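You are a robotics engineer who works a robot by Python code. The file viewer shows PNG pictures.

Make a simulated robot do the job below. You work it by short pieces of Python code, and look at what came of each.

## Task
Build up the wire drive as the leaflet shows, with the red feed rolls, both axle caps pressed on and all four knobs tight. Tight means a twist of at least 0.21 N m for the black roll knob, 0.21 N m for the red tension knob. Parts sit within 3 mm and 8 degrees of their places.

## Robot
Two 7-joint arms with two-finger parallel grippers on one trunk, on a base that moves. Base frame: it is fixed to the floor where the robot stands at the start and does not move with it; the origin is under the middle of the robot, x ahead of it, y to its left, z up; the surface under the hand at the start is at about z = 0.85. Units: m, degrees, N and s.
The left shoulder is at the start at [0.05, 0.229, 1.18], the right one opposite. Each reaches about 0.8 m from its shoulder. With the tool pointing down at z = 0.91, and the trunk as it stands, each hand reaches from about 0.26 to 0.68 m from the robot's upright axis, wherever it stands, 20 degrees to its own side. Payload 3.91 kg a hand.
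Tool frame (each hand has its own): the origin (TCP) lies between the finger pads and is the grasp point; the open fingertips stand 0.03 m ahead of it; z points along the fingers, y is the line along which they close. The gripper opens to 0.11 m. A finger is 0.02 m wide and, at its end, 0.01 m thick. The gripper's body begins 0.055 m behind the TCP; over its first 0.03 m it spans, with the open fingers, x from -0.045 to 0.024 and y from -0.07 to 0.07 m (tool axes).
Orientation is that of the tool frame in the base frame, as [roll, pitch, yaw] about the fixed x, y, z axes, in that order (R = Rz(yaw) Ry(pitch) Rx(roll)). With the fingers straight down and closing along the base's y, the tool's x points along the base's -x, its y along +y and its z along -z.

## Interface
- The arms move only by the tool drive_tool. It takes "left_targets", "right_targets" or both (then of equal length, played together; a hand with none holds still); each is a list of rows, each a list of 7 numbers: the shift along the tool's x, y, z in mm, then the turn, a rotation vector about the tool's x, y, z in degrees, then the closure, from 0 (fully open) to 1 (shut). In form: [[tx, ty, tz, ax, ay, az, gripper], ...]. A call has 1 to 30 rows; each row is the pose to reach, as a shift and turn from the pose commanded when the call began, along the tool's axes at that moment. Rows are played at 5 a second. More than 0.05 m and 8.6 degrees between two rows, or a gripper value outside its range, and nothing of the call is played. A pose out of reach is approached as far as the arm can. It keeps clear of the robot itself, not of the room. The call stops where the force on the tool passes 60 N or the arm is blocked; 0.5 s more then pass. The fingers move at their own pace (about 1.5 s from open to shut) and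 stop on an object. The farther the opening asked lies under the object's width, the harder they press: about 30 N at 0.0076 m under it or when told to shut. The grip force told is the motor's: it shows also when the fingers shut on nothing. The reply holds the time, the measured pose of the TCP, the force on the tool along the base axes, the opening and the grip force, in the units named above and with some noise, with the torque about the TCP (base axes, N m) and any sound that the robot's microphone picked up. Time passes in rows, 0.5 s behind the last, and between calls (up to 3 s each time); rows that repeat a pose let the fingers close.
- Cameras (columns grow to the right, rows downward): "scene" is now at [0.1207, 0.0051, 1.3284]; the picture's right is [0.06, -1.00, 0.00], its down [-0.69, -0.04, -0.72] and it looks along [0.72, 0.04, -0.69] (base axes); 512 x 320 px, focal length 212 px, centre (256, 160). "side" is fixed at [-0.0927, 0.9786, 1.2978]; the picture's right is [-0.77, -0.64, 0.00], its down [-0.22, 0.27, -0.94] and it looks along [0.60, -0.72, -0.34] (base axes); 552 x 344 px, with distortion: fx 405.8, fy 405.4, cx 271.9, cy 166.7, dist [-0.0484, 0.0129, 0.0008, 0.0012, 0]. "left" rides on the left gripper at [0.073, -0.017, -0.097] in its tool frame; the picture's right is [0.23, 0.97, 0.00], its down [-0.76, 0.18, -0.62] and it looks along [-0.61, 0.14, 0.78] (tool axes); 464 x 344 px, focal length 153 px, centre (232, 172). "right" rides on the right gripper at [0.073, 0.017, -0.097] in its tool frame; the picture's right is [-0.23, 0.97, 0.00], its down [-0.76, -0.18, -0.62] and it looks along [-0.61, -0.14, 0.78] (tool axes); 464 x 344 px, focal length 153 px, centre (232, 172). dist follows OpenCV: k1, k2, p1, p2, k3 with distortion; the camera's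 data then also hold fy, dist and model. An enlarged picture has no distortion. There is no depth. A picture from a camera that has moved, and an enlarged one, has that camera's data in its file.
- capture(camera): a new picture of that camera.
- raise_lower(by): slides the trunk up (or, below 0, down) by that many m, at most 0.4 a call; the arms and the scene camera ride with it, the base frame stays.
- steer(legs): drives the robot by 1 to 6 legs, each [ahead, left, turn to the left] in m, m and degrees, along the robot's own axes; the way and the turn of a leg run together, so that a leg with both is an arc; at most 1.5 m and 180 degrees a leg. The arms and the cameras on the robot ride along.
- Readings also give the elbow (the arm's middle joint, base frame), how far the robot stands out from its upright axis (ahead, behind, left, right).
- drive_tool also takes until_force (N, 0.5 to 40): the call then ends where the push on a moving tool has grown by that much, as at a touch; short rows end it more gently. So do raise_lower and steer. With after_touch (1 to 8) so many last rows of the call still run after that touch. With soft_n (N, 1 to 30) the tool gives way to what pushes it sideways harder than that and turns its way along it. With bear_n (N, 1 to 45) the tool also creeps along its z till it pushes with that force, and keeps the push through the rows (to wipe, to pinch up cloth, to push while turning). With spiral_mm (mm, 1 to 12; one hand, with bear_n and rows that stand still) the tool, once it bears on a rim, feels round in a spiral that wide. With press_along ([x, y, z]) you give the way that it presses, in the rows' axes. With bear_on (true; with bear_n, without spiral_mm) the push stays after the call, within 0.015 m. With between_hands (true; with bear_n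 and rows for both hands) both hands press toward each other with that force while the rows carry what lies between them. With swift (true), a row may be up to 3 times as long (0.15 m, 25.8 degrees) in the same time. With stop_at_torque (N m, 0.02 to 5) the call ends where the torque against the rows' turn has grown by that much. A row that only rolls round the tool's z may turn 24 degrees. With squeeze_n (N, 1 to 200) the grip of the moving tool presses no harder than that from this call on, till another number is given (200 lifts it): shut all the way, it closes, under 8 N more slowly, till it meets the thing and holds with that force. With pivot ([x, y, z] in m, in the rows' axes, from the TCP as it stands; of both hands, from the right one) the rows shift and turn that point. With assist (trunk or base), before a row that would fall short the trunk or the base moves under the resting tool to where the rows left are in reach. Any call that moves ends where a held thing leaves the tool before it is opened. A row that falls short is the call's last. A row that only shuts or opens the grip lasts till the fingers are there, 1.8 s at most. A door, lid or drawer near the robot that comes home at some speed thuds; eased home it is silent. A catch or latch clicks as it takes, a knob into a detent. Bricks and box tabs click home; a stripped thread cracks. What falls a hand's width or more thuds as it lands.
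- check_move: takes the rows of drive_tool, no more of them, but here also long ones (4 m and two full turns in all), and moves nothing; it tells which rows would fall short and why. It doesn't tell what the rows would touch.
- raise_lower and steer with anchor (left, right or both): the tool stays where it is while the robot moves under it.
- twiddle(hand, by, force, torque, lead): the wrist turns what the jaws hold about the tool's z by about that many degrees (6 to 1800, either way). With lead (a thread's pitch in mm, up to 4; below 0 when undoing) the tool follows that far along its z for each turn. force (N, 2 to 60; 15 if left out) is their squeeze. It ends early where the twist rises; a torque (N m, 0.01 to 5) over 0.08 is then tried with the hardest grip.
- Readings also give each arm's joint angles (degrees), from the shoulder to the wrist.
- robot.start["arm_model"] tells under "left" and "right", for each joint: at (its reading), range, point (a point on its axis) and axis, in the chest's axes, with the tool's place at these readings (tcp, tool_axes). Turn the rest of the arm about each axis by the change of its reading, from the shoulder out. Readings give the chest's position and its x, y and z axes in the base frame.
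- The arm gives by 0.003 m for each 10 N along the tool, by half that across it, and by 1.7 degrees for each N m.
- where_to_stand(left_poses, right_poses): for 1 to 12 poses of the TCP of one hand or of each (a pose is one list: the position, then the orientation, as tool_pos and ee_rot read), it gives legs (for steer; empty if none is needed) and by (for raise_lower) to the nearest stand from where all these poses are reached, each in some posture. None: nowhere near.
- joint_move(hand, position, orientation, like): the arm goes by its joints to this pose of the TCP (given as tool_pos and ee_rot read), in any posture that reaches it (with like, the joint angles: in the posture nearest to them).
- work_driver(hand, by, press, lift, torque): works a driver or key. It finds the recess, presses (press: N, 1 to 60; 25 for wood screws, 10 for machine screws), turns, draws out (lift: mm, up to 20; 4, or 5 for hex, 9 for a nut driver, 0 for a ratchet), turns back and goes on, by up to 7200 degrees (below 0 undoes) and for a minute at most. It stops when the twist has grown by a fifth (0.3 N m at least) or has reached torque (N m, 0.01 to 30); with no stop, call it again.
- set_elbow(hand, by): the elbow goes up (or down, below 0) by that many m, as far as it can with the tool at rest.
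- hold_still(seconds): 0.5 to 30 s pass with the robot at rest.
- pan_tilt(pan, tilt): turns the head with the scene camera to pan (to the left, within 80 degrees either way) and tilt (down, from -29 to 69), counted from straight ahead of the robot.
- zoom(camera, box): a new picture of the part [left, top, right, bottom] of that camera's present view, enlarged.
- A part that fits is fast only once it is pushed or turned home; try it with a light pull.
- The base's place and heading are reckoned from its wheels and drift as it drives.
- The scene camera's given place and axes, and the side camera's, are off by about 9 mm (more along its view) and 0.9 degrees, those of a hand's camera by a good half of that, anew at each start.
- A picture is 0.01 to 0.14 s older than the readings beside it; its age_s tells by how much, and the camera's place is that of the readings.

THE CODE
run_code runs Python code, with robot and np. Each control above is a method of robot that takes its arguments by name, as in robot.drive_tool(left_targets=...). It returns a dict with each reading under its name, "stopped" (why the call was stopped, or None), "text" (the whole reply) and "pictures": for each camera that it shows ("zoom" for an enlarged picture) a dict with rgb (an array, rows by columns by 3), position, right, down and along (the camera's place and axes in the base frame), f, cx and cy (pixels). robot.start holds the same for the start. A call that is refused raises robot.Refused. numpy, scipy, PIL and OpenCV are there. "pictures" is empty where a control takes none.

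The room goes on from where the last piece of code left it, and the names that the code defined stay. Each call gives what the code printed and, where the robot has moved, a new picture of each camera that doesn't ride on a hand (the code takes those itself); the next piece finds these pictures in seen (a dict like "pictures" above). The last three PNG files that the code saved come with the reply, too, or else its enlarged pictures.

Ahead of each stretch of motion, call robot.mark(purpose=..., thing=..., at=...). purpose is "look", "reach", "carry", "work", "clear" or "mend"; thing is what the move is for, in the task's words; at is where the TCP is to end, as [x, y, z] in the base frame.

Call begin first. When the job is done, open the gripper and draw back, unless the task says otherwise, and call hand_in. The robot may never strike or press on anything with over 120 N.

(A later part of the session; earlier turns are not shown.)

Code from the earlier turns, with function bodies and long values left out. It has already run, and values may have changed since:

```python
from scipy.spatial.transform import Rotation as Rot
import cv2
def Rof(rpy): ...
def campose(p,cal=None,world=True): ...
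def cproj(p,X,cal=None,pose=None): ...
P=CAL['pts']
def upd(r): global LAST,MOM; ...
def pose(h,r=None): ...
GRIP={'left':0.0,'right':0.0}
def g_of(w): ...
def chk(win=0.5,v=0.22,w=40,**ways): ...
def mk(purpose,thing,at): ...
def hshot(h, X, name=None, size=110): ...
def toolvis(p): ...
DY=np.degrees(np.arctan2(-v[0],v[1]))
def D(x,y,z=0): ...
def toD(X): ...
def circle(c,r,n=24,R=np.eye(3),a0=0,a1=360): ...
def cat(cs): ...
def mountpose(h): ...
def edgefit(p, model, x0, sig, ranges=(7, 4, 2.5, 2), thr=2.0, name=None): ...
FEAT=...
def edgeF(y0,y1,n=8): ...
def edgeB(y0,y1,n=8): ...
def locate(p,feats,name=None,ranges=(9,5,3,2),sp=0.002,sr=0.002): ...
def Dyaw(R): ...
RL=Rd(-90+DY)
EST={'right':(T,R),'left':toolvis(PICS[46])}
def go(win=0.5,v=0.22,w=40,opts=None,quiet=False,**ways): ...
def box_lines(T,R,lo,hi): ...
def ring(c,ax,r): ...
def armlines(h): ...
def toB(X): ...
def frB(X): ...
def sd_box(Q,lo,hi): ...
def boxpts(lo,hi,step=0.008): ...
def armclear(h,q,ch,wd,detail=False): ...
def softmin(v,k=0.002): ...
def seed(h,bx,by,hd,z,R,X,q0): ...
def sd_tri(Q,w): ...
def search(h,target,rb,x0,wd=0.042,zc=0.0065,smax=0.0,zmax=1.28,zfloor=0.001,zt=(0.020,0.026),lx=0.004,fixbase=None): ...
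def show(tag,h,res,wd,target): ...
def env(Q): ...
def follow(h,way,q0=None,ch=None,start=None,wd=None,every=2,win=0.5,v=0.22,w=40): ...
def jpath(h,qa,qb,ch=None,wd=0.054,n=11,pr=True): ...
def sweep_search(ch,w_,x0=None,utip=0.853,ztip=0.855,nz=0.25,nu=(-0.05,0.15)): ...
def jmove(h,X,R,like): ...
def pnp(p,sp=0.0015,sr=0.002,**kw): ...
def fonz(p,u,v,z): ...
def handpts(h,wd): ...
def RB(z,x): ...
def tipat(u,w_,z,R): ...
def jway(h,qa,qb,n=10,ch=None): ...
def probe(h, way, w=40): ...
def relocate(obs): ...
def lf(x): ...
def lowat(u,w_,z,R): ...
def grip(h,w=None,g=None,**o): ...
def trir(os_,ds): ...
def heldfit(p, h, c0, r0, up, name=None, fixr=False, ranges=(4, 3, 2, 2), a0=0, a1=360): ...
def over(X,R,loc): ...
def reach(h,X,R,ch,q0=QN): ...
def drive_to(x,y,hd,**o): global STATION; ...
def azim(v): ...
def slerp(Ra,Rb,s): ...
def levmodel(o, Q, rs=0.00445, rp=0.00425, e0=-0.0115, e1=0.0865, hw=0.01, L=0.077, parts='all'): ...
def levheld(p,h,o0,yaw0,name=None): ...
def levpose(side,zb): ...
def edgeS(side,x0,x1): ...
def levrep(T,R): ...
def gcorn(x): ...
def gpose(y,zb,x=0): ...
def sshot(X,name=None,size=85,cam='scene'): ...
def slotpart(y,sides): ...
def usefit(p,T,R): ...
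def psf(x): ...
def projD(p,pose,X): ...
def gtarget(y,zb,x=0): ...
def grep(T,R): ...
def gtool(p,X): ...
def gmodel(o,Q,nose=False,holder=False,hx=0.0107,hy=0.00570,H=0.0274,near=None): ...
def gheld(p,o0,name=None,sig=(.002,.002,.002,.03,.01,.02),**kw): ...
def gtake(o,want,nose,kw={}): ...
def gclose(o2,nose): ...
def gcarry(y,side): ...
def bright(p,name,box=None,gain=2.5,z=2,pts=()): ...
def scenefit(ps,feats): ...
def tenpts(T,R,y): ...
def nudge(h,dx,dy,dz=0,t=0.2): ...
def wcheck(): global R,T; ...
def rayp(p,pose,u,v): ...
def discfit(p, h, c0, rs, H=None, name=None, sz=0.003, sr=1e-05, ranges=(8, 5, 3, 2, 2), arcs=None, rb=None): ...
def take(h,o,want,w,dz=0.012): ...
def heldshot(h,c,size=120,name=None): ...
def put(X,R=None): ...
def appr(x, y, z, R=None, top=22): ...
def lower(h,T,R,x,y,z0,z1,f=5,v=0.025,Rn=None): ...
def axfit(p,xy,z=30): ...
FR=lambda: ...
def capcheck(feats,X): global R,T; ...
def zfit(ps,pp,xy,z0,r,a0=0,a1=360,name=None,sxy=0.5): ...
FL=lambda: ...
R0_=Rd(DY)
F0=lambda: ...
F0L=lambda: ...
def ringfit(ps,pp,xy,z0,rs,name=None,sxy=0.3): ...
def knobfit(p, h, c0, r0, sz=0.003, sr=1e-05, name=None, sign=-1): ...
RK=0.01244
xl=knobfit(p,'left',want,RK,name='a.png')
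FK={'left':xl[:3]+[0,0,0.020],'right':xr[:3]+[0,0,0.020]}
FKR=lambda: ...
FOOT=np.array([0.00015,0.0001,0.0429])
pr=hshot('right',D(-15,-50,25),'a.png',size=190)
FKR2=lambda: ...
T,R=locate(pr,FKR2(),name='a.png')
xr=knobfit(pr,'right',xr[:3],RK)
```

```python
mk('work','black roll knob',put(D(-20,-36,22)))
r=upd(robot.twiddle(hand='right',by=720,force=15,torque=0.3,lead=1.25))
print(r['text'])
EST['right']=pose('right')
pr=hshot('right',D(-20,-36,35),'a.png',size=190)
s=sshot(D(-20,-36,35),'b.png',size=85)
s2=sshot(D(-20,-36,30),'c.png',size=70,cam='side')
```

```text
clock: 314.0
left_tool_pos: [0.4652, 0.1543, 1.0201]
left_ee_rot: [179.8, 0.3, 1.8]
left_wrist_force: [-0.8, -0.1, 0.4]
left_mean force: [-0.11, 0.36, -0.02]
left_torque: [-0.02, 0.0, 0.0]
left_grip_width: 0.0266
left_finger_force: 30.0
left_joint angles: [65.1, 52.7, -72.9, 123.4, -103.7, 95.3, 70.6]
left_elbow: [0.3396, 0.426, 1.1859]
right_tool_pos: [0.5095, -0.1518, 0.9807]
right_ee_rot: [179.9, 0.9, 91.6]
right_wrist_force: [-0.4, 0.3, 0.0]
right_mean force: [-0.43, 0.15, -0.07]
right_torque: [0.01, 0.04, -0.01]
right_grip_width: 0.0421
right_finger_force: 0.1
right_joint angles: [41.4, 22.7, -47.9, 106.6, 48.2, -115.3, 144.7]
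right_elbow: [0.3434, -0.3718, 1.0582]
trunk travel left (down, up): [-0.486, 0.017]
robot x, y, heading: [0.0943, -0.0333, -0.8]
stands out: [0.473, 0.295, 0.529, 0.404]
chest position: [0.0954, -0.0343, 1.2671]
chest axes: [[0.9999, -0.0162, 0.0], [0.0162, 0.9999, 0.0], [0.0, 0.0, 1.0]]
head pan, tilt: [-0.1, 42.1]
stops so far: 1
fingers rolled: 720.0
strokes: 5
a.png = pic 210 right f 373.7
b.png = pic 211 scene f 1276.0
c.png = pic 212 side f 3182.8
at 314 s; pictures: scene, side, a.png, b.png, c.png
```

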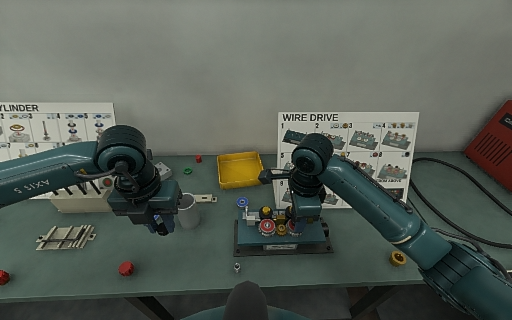

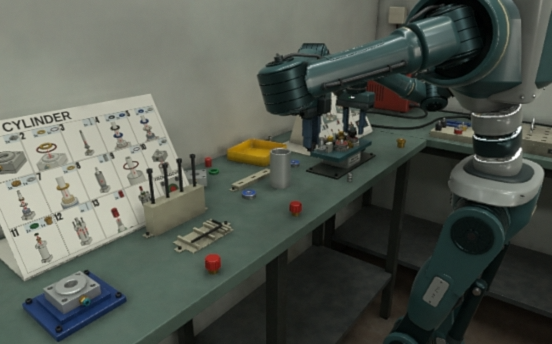

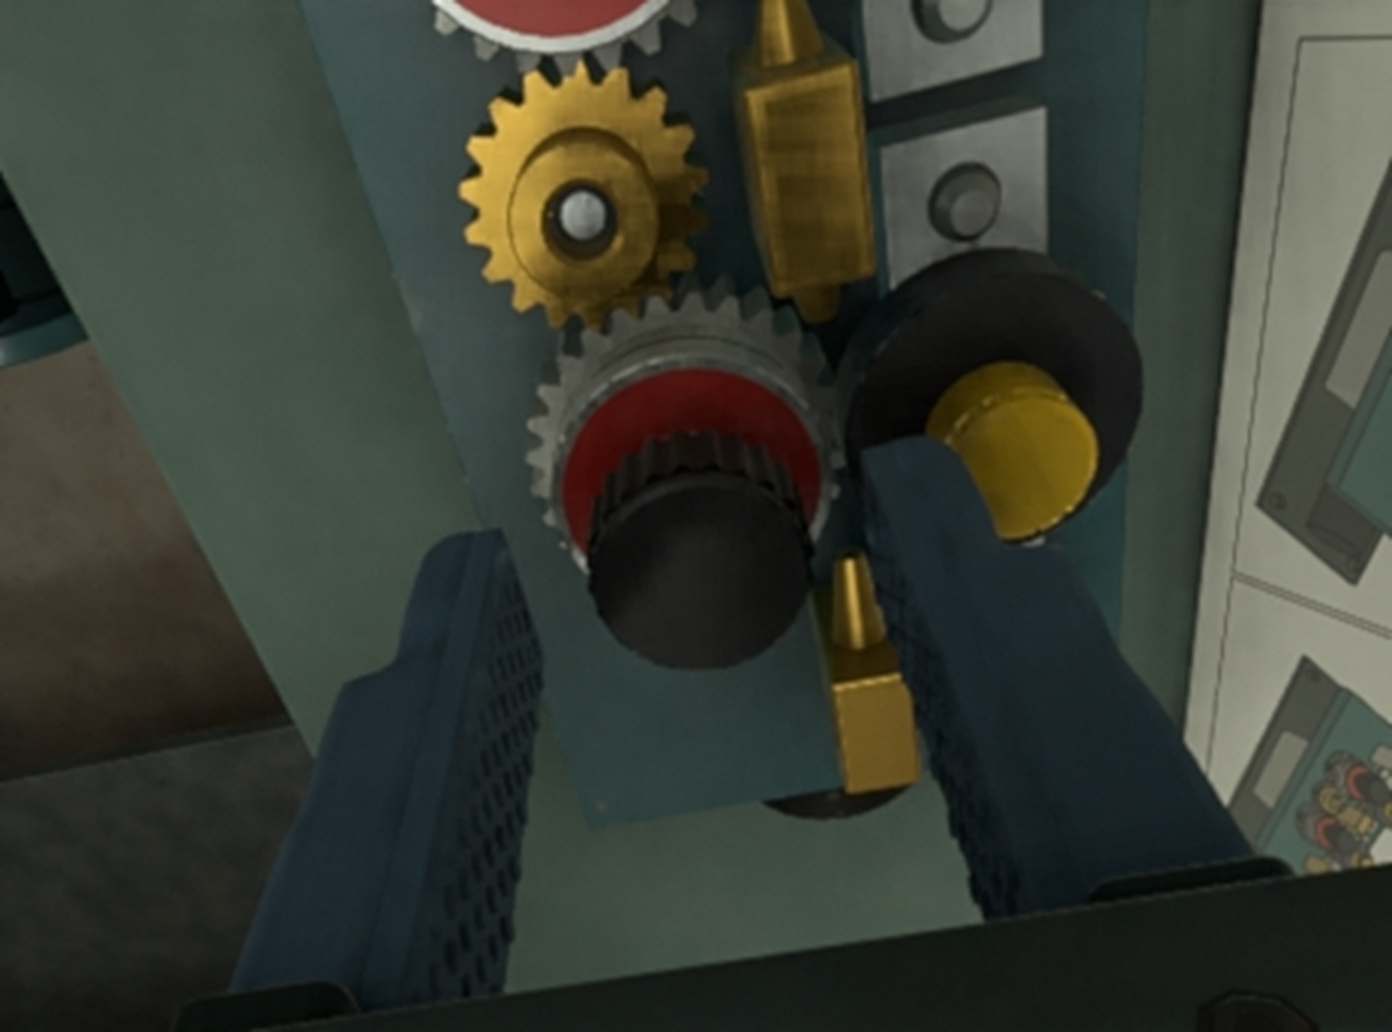

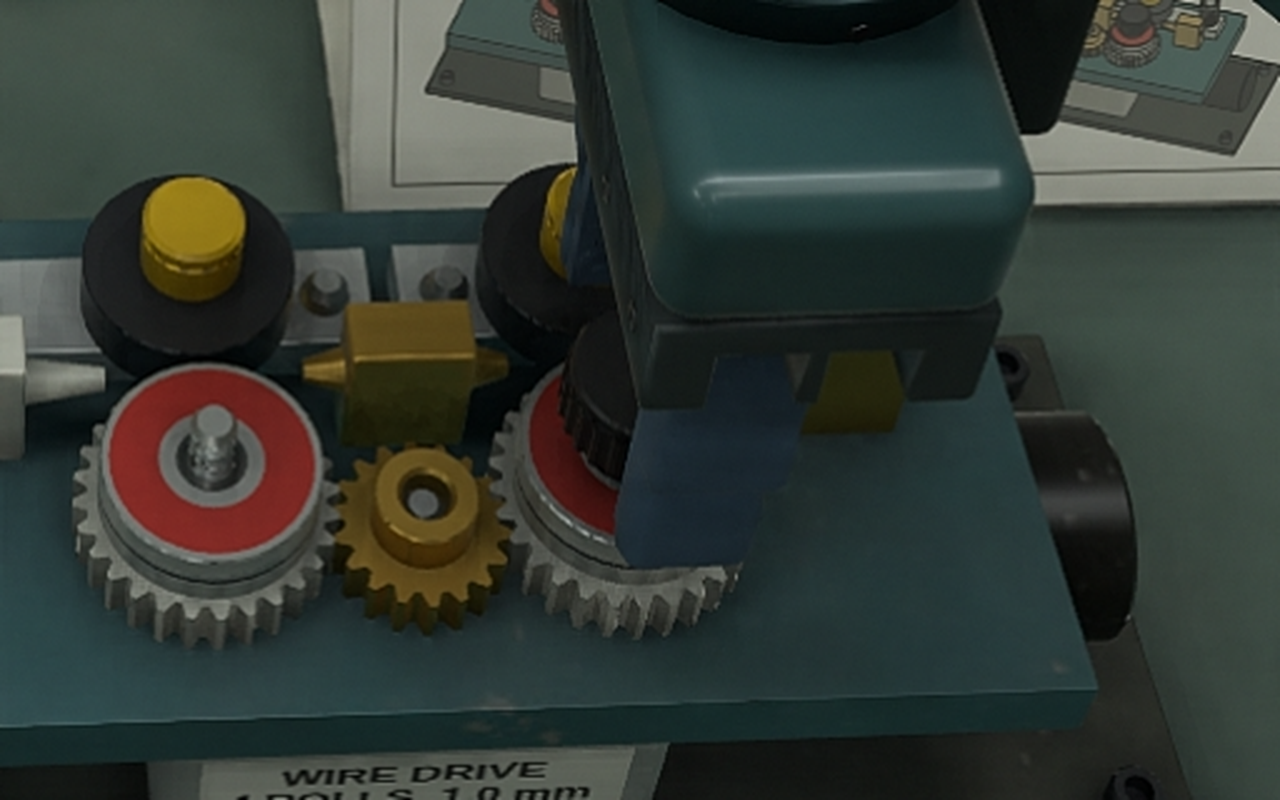

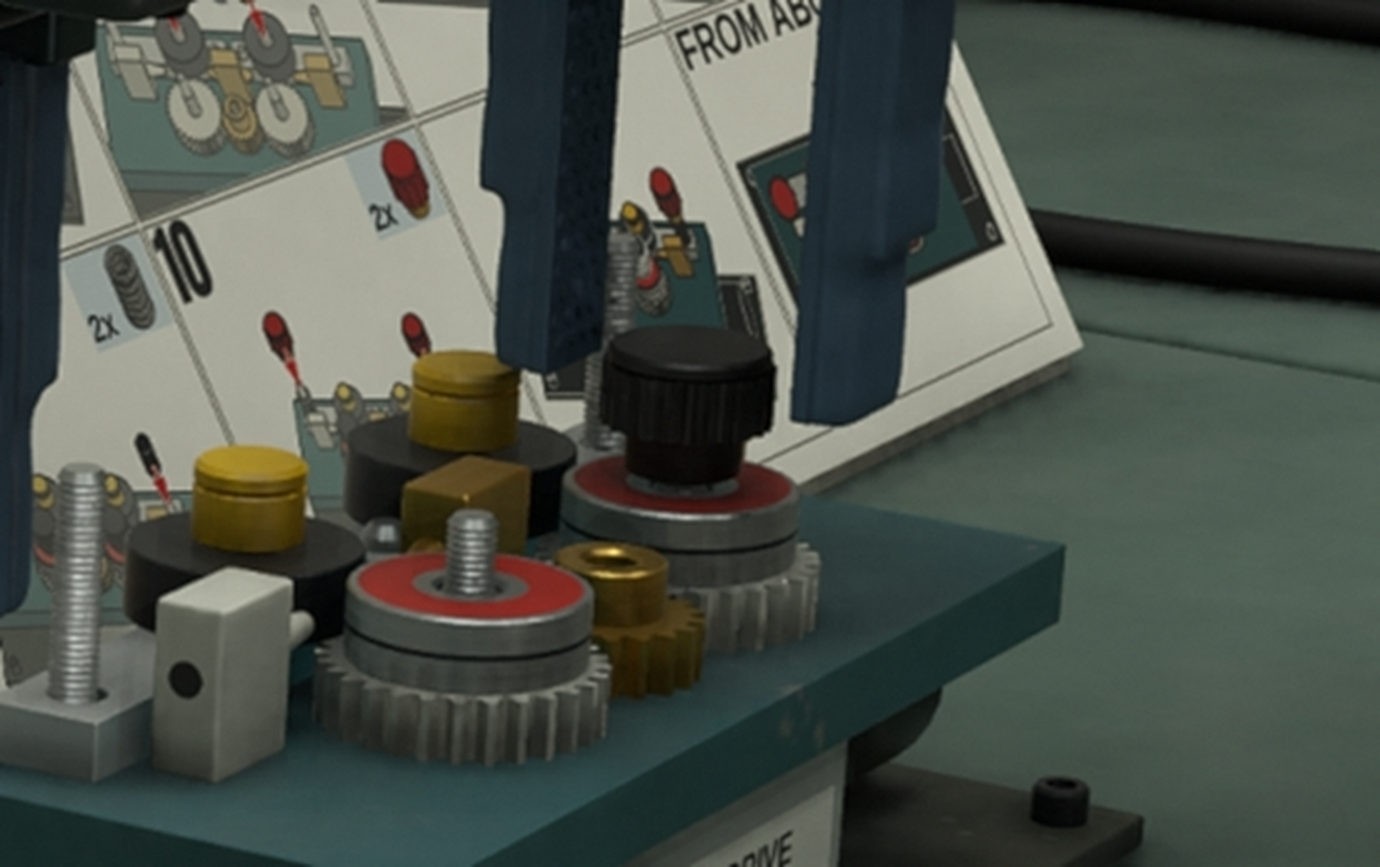

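```python
FKR3=lambda:['pin','pvR',edgeF(-100,-55),edgeF(-25,25),edgeB(-60,25),circle(D(-20,-36,21.9),0.01721,10,Rof([0,0,DY]),30,150)]
T,R=locate(pr,FKR3(),name='a.png')
xr=knobfit(pr,'right',xr[:3],RK)
print('TCP',toD(T),'tips',toD(T+R@[0,0,0.03]),'knob top',toD(T+R@xr[:3]), Rot.from_matrix(R).as_euler('xyz',degrees=True))
pp=scenefit(s,['pvL','pvR','shL','pin',edgeF(-105,60),edgeS(-1,-50,-10)])
print(zfit(s,pp,(-20,-36),44.5,12.44,60,200,name='b.png'))
```

```text
a.png = pic 210
locate: shift [0.09 2.3  0.25] rot [ 0.01 -0.01  0.02] (51, 66, 0.73)
knob [ 1.96  1.16 23.11 12.44] 22 0.65
TCP [-21.2776 -37.0451  69.1633] tips [-21.1843 -37.5885  39.1684] knob top [-20.0382 -35.5091  46.0208] [179.8163   1.037   91.989 ]
scene fit (82, 82, 0.13)
b.png = pic 211
(array([-19.98, -34.93,  44.34]), (17, 24, 0.29))
at 314 s; pictures: a.png, b.png
```

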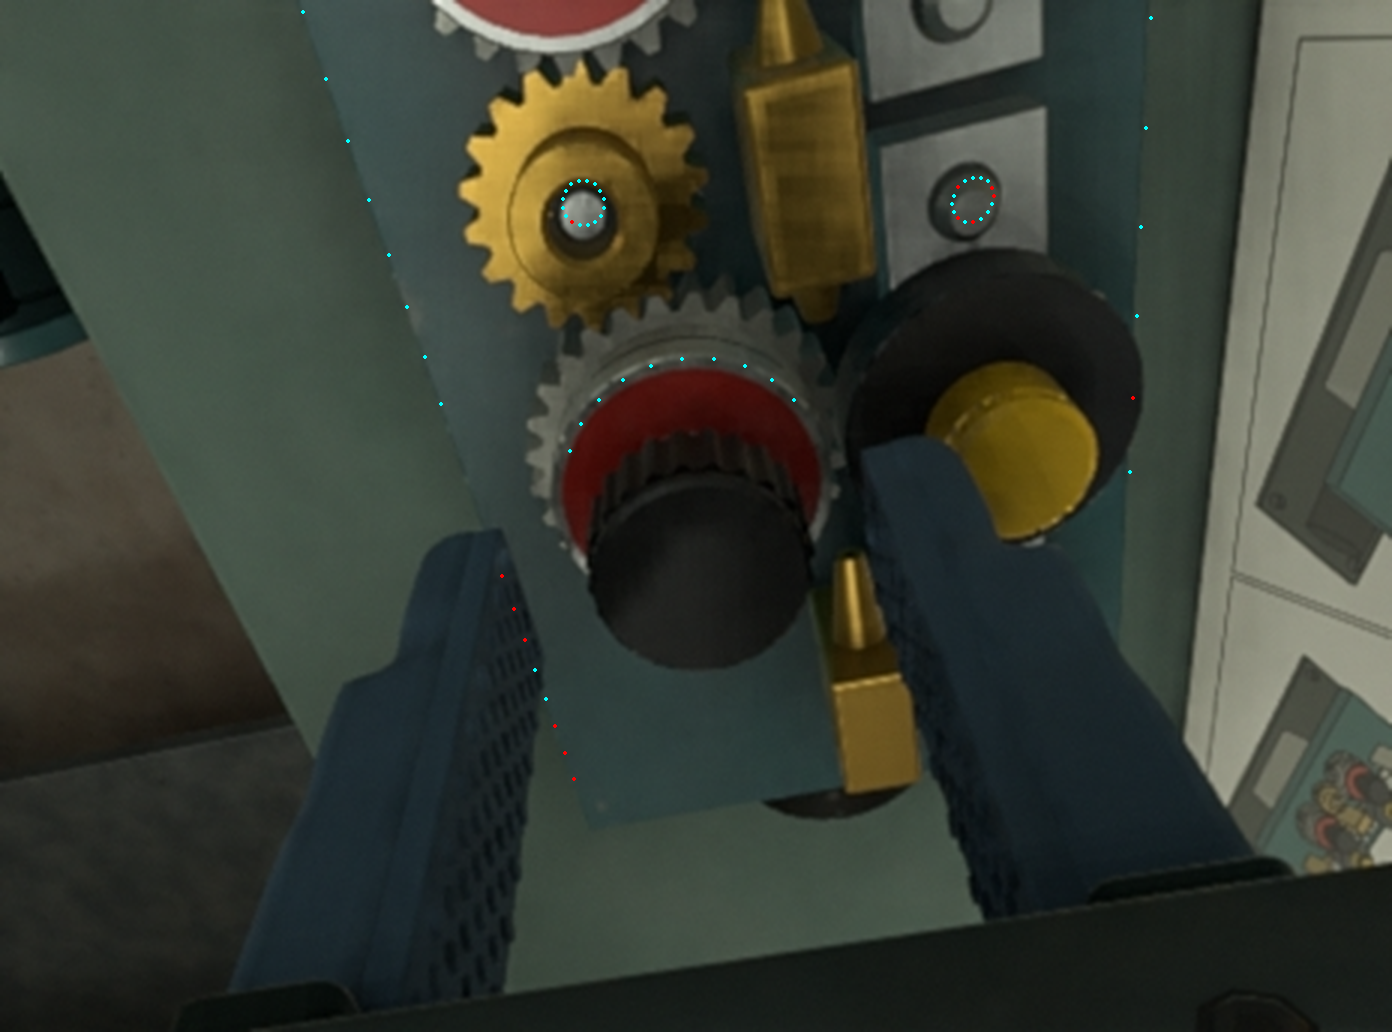

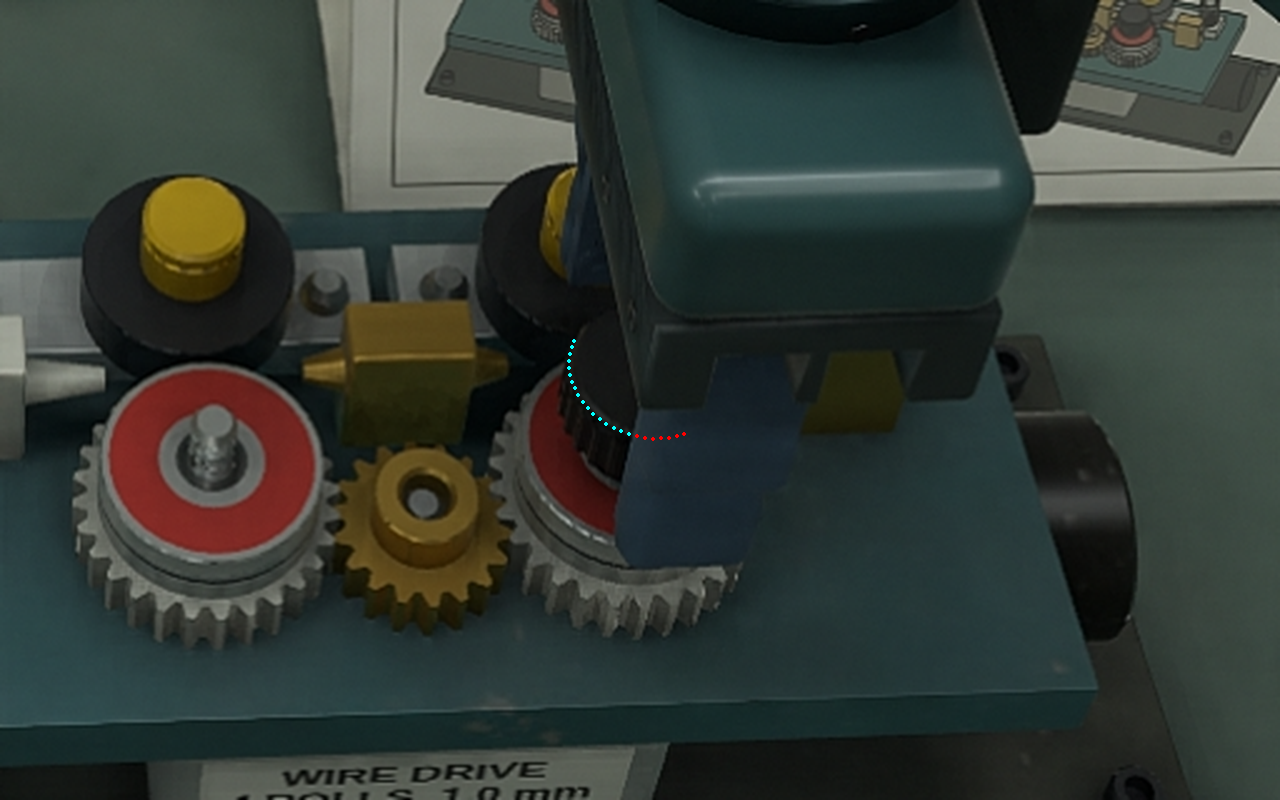

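```python
def locate2(p,feats,pts,name=None,ranges=(4,3,2),sp=0.003,sr=0.002):
    # pts: list of (world point,(u,v) in the shown picture) for the first guess
    from scipy.optimize import least_squares
    C=cat([FEAT[f]() if isinstance(f,str) else f for f in feats]); R0,t0=campose(p); T0,Rt0=toolvis(p)
    def ps(x):
        Q=cv2.Rodrigues(np.array(x[3:]))[0]; return Q@R0,T0+x[:3]+Q@(t0-T0)
    Xs=np.array([a for a,b in pts]); U=np.array([b for a,b in pts])/p['scale']
    x0=least_squares(lambda x:np.r_[(cproj(p,Xs,pose=ps(np.r_[x,0,0,0]))-U).ravel(),x/0.003],np.zeros(3),x_scale=1e-3).x
    x,inf=edgefit(p,lambda x:(*C,ps(x)),np.r_[x0,0,0,0],[sp]*3+[sr]*3,ranges,name=name)
    Q=cv2.Rodrigues(x[3:])[0]; p['fit']=ps(x)
    print('locate: shift',(x[:3]*1000).round(2),'rot',np.degrees(x[3:]).round(2),inf)
    return T0+x[:3],Q@Rt0
T,R=locate2(pr,['pin','pvR',edgeF(-25,25),edgeB(-10,25),edgeS(-1,-52,-10),circle(D(-20,-36,21.9),0.01721,10,Rof([0,0,DY]),20,160)],[(P['pin'],(582,215)),(P['pvR'],(969,208)),(P['pFR'],(591,829))],name='a.png')
print('TCP',toD(T),'tips',toD(T+R@[0,0,0.03]), Rot.from_matrix(R).as_euler('xyz',degrees=True))
```

```text
a.png = pic 210
locate: shift [ 0.36  3.54 -0.14] rot [0.04 0.04 0.04] (63, 68, 0.3)
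TCP [-20.9589 -35.817   68.7687] tips [-20.8884 -36.3407  38.7734] [179.8607   0.9995  92.0158]
at 314 s; pictures: a.png
```

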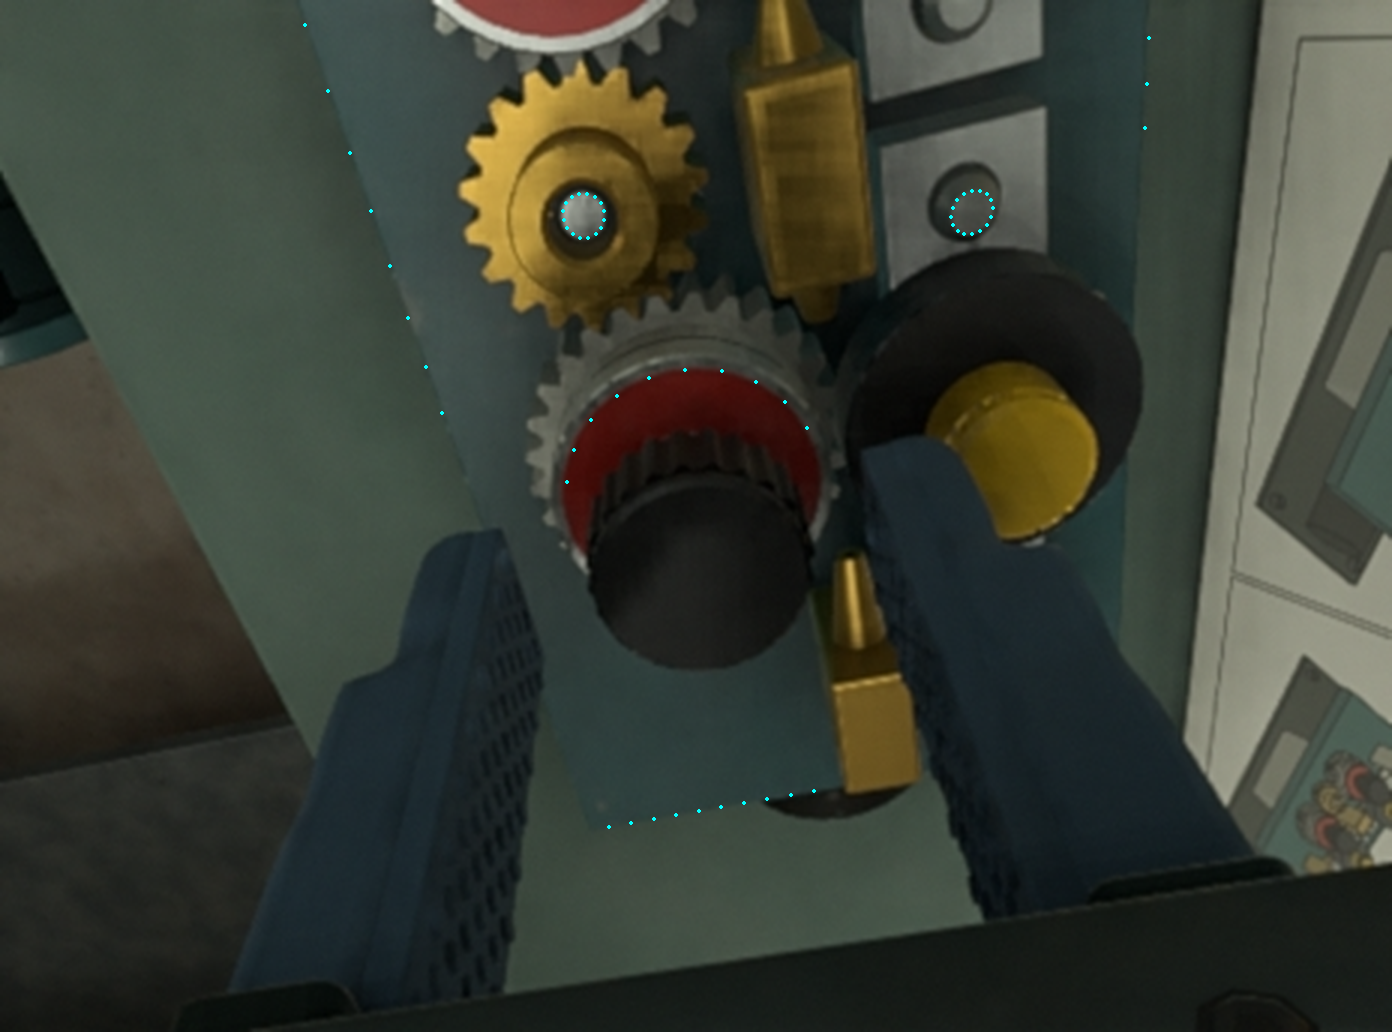

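```python
r=upd(robot.twiddle(hand='right',by=900,force=15,torque=0.3,lead=1.25))
print(r['text'])
EST['right']=pose('right')
pr=hshot('right',D(-20,-36,35),'a.png',size=190)
s2=sshot(D(-20,-36,30),'c.png',size=70,cam='side')
```

```text
clock: 376.4
left_tool_pos: [0.4652, 0.1543, 1.0201]
left_ee_rot: [179.8, 0.3, 1.8]
left_wrist_force: [-0.9, 0.0, 0.4]
left_mean force: [-0.1, 0.02, -0.39]
left_torque: [-0.04, 0.01, -0.03]
left_grip_width: 0.0266
left_finger_force: 30.1
left_joint angles: [65.1, 52.7, -72.9, 123.4, -103.7, 95.3, 70.6]
left_elbow: [0.3396, 0.426, 1.1859]
right_tool_pos: [0.5104, -0.1529, 0.9775]
right_ee_rot: [-179.1, 0.0, -129.4]
right_wrist_force: [0.0, -0.3, 0.4]
right_mean force: [0.03, -0.11, 0.09]
right_torque: [0.02, 0.02, -0.01]
right_grip_width: 0.0417
right_finger_force: 0.1
right_joint angles: [54.7, 30.9, -65.6, 106.7, 61.3, -102.2, 14.6]
right_elbow: [0.3684, -0.4107, 1.1151]
trunk travel left (down, up): [-0.487, 0.016]
robot x, y, heading: [0.0943, -0.0333, -0.8]
stands out: [0.475, 0.295, 0.529, 0.44]
chest position: [0.0954, -0.0343, 1.2671]
chest axes: [[0.9999, -0.0162, 0.0], [0.0162, 0.9999, 0.0], [0.0, 0.0, 1.0]]
head pan, tilt: [-0.1, 42.1]
stops so far: 1
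fingers rolled: 749.0
strokes: 7
stopped: it turns too hard, or the strokes slip, at about 0.28 N m
a.png = pic 213 right f 373.7
c.png = pic 214 side f 3182.8
at 376 s; pictures: scene, side, a.png, c.png
```

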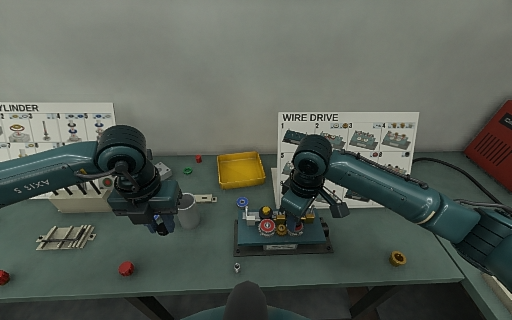

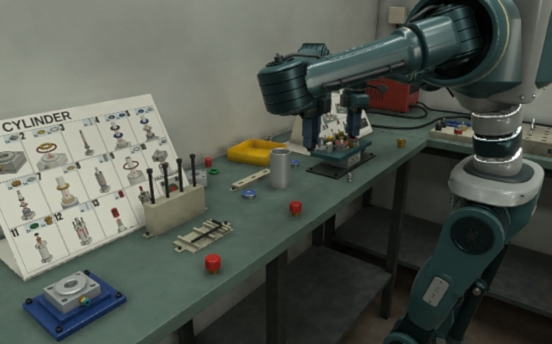

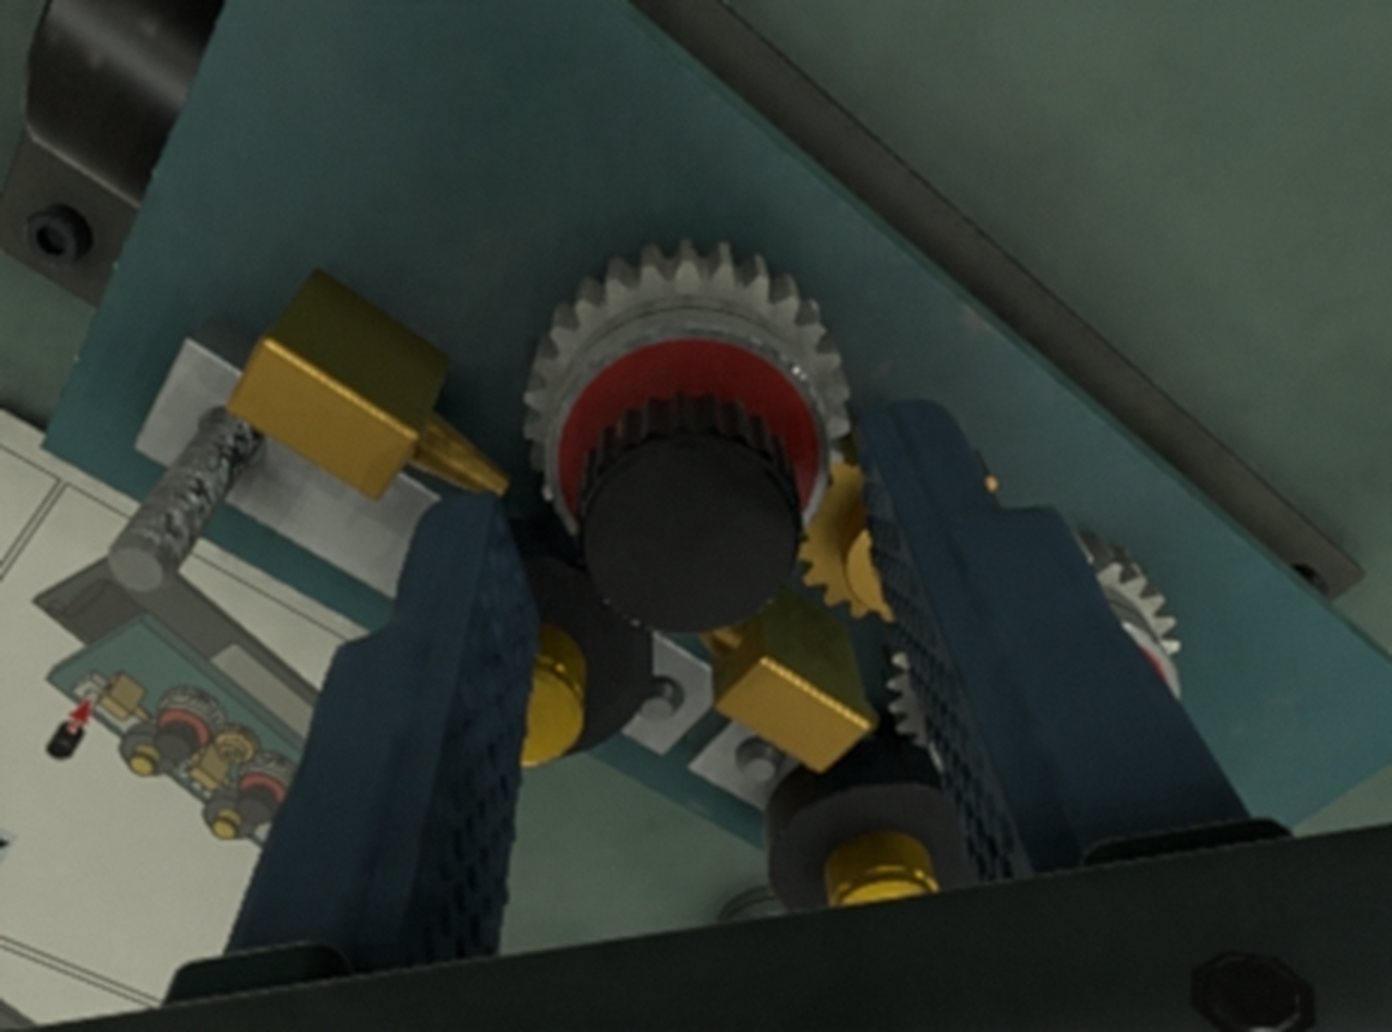

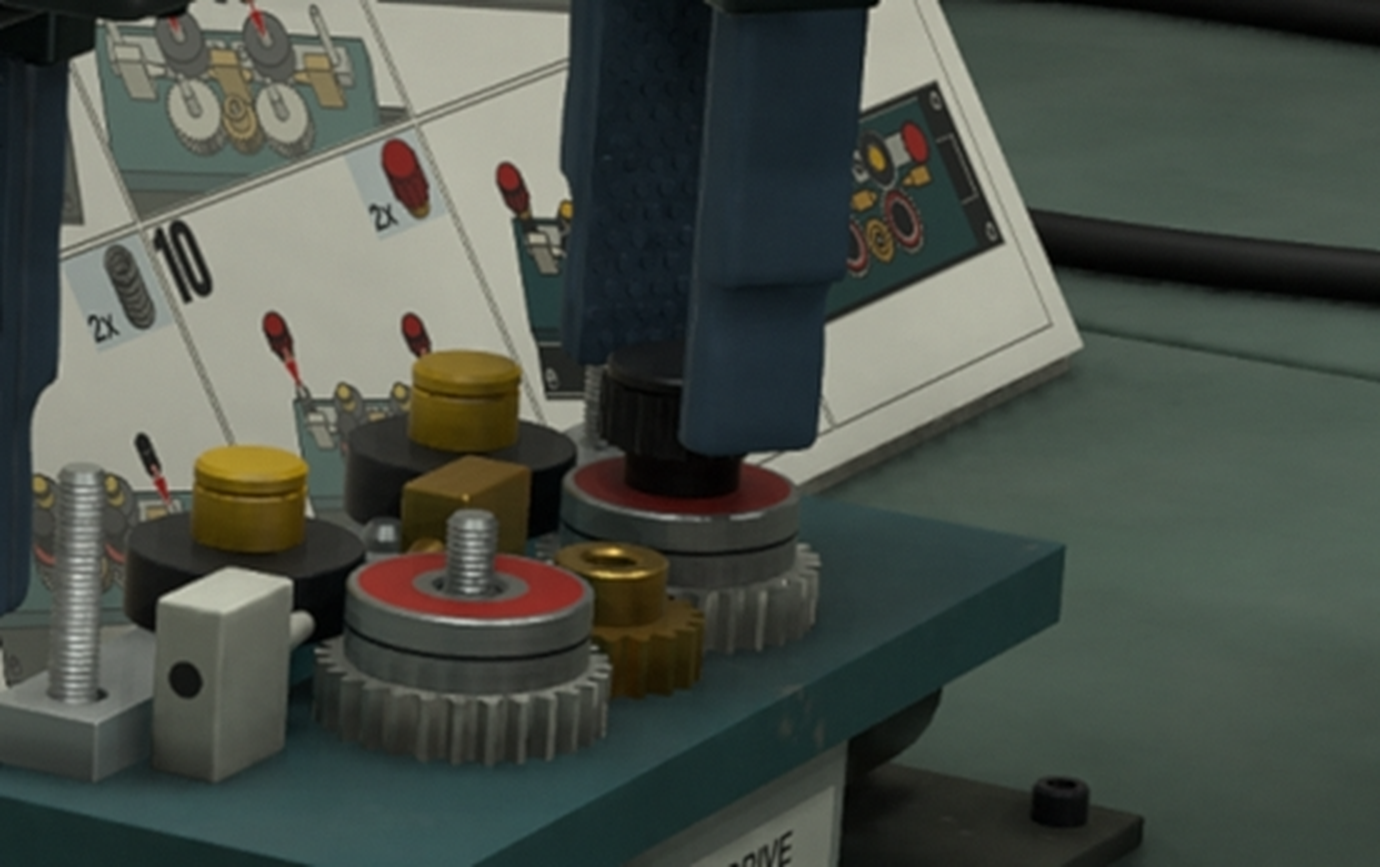

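```python
GRIP['right']=g_of(0.042)
Tr,Rr=EST['right']; Tl,_=EST['left']
FOOT=FK['left']
wr=[dict(p=Tr+[0,0,0.035],v=0.12),dict(p=np.array([0.49,-0.23,1.045])),dict(p=np.array([0.43,-0.40,1.06]))]
wl=[dict(p=Tl,t=0.5),dict(p=np.array([0.495,0.0,1.025]))]+appr(-20,36,36.5,R0_,top=20)
mk('carry','black roll knob',put(D(-20,36,28),R0_))
chk(left=wl,right=wr)
r=go(left=wl,right=wr)
p=hshot('left',D(-20,36,25),'a.png',size=180)
F0K=lambda:['pvL','pvR','pin','studL',edgeB(-40,15),edgeF(70,108),edgeS(1,-50,42),circle(D(-20,36,21.9),0.01721,10,Rof([0,0,DY]),-50,60)]
T,R=locate(p,F0K(),name='a.png')
xl=knobfit(p,'left',xl[:3],RK)
print(toD(T+R@FOOT), Rot.from_matrix(R).as_euler('xyz',degrees=True))
s2=sshot(D(-20,0,30),'c.png',size=70,cam='side')
```

```text
13 rows: every row is in reach
left reading - command [-0.4  1.4 -0.1] 
right reading - command [ 0.5  0.1 -1.4] 
t 379.2 stopped: None
  left [507.1 -67.9 992.8] [179.8   0.3   2.3] F [-0.7, 0.0, 0.1] M [0.01, -0.02, 0.03] w 0.0266 gf 29.8 q [68.3, 8.7, -80.0, 91.2, -111.1, 96.2, 82.2] elb [0.4396, 0.2162, 1.1567]
  right [ 430.5 -399.9 1058.6] [-179.1    0.  -128.9] F [1.2, 0.1, 0.4] M [-0.03, 0.0, -0.01] w 0.0417 gf 0.1 q [53.7, 86.3, -56.3, 125.3, 85.8, -89.0, -13.2] elb [0.1732, -0.5735, 1.2557]
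  * left joints allow a turn about the tool's z of : [250.0, -100.0]
  * right joints allow a turn about the tool's z of : [180.0, -150.0]
  * stops so far : 1
a.png = pic 215 left f 394.6
a.png = pic 215
locate: shift [-1.2   0.9   0.32] rot [ 0.05 -0.03  0.05] (97, 100, 0.22)
knob [ 0.76  0.34 24.47 12.44] 32 0.31
[-21.0897  40.2234  37.6562] [179.5818   0.3753   2.393 ]
c.png = pic 216 side f 3182.8
at 379 s; pictures: scene, side, a.png, c.png
```

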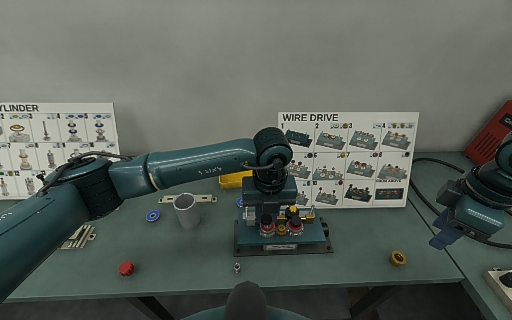

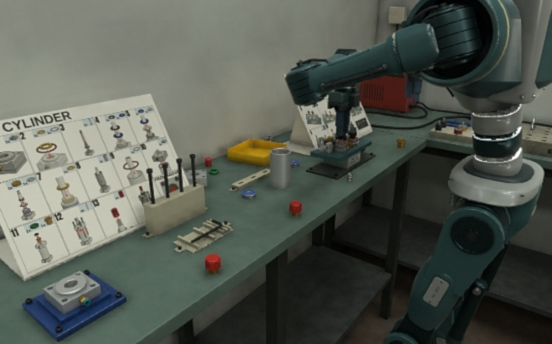

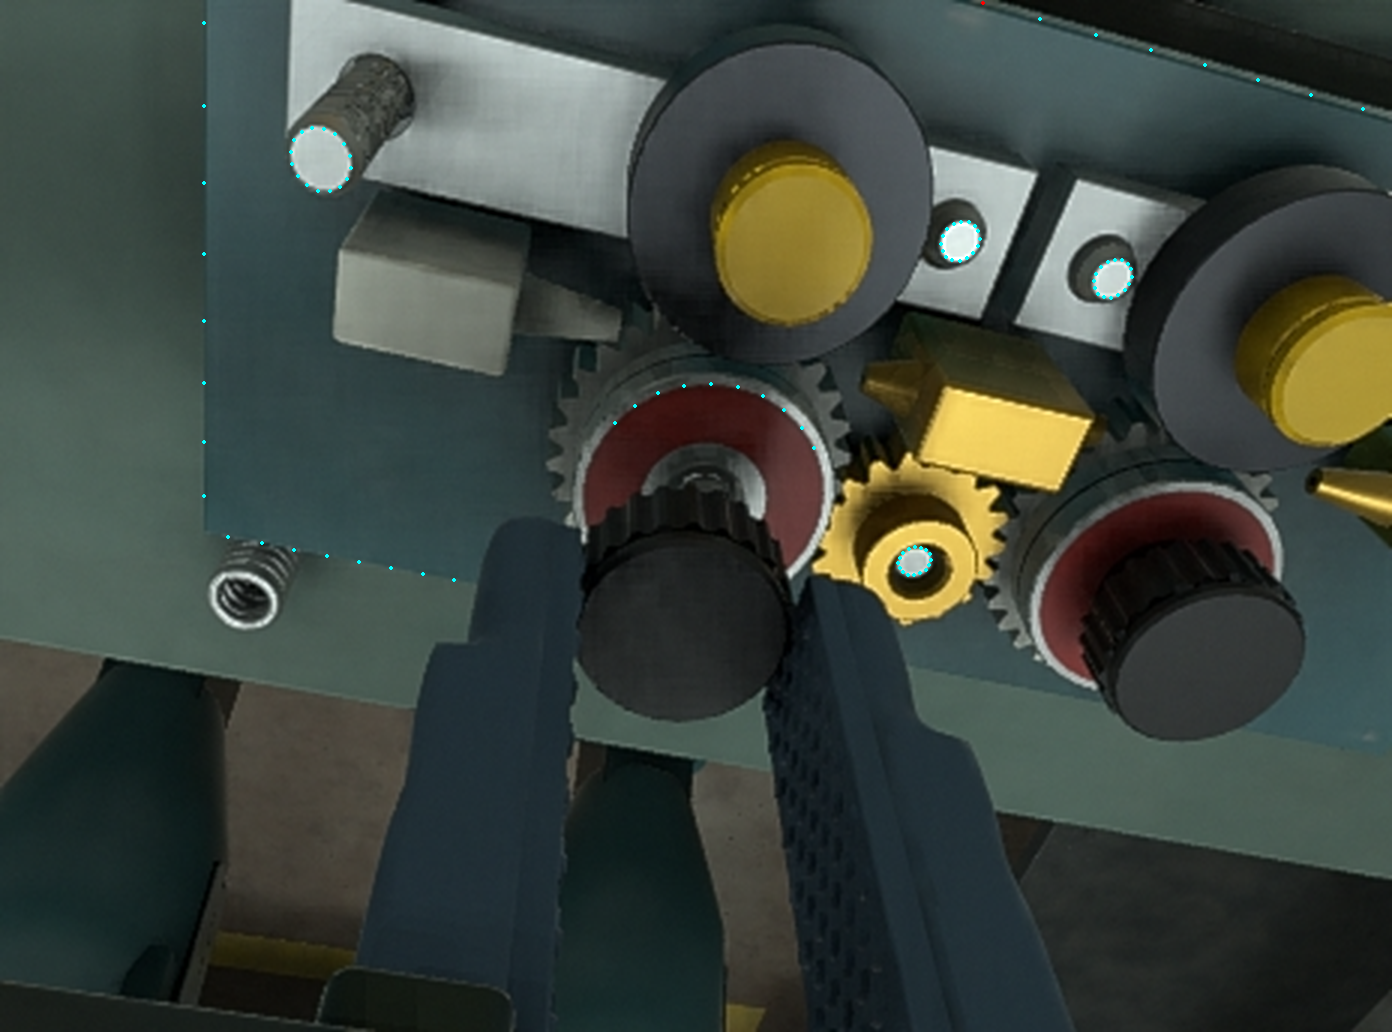

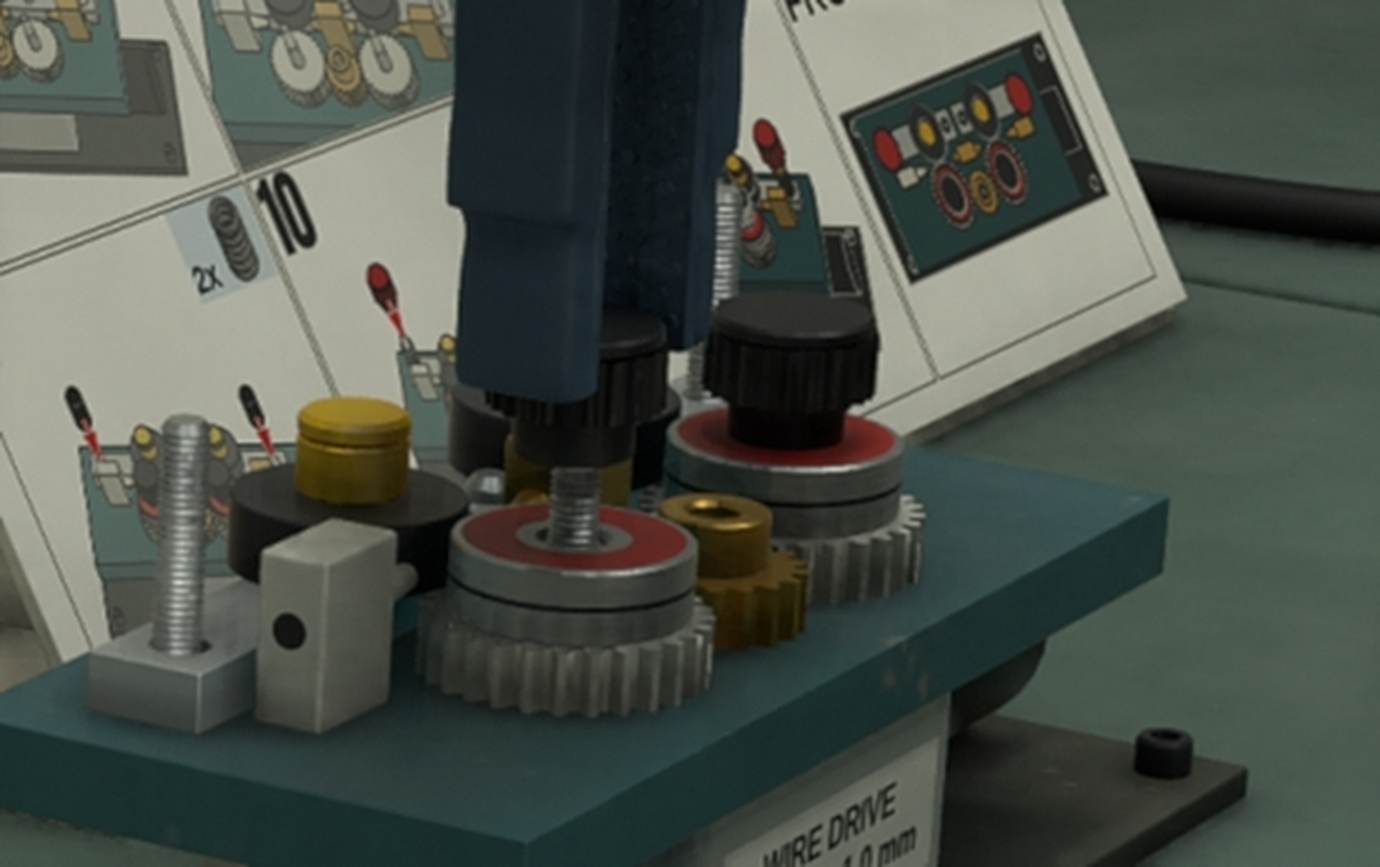

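```python
FOOT=np.array([0.0009,0.0002,0.0441])
EST['left']=(T,R)
r=go(win=0.2,quiet=True,left=[dict(p=put(D(-20.2,36.2,35.2),R0_),R=R0_,t=0.35)])
p=hshot('left',D(-20,36,25),'a.png',size=180)
T,R=locate(p,F0K())
print(toD(T+R@FOOT), Rot.from_matrix(R).as_euler('xyz',degrees=True))
s2=sshot(D(-20,36,30),'c.png',size=60,cam='side')
s=sshot(D(-20,36,30),'b.png',size=85)
```

```text
a.png = pic 217 left f 394.6
locate: shift [-1.36  0.27  0.69] rot [ 0.03 -0.02  0.01] (97, 100, 0.23)
[-20.0668  36.2185  36.8566] [-179.8037   -0.1768    2.4252]
c.png = pic 218 side f 3719.3
b.png = pic 219 scene f 1276.0
at 380 s; pictures: scene, side, a.png, c.png, b.png
```

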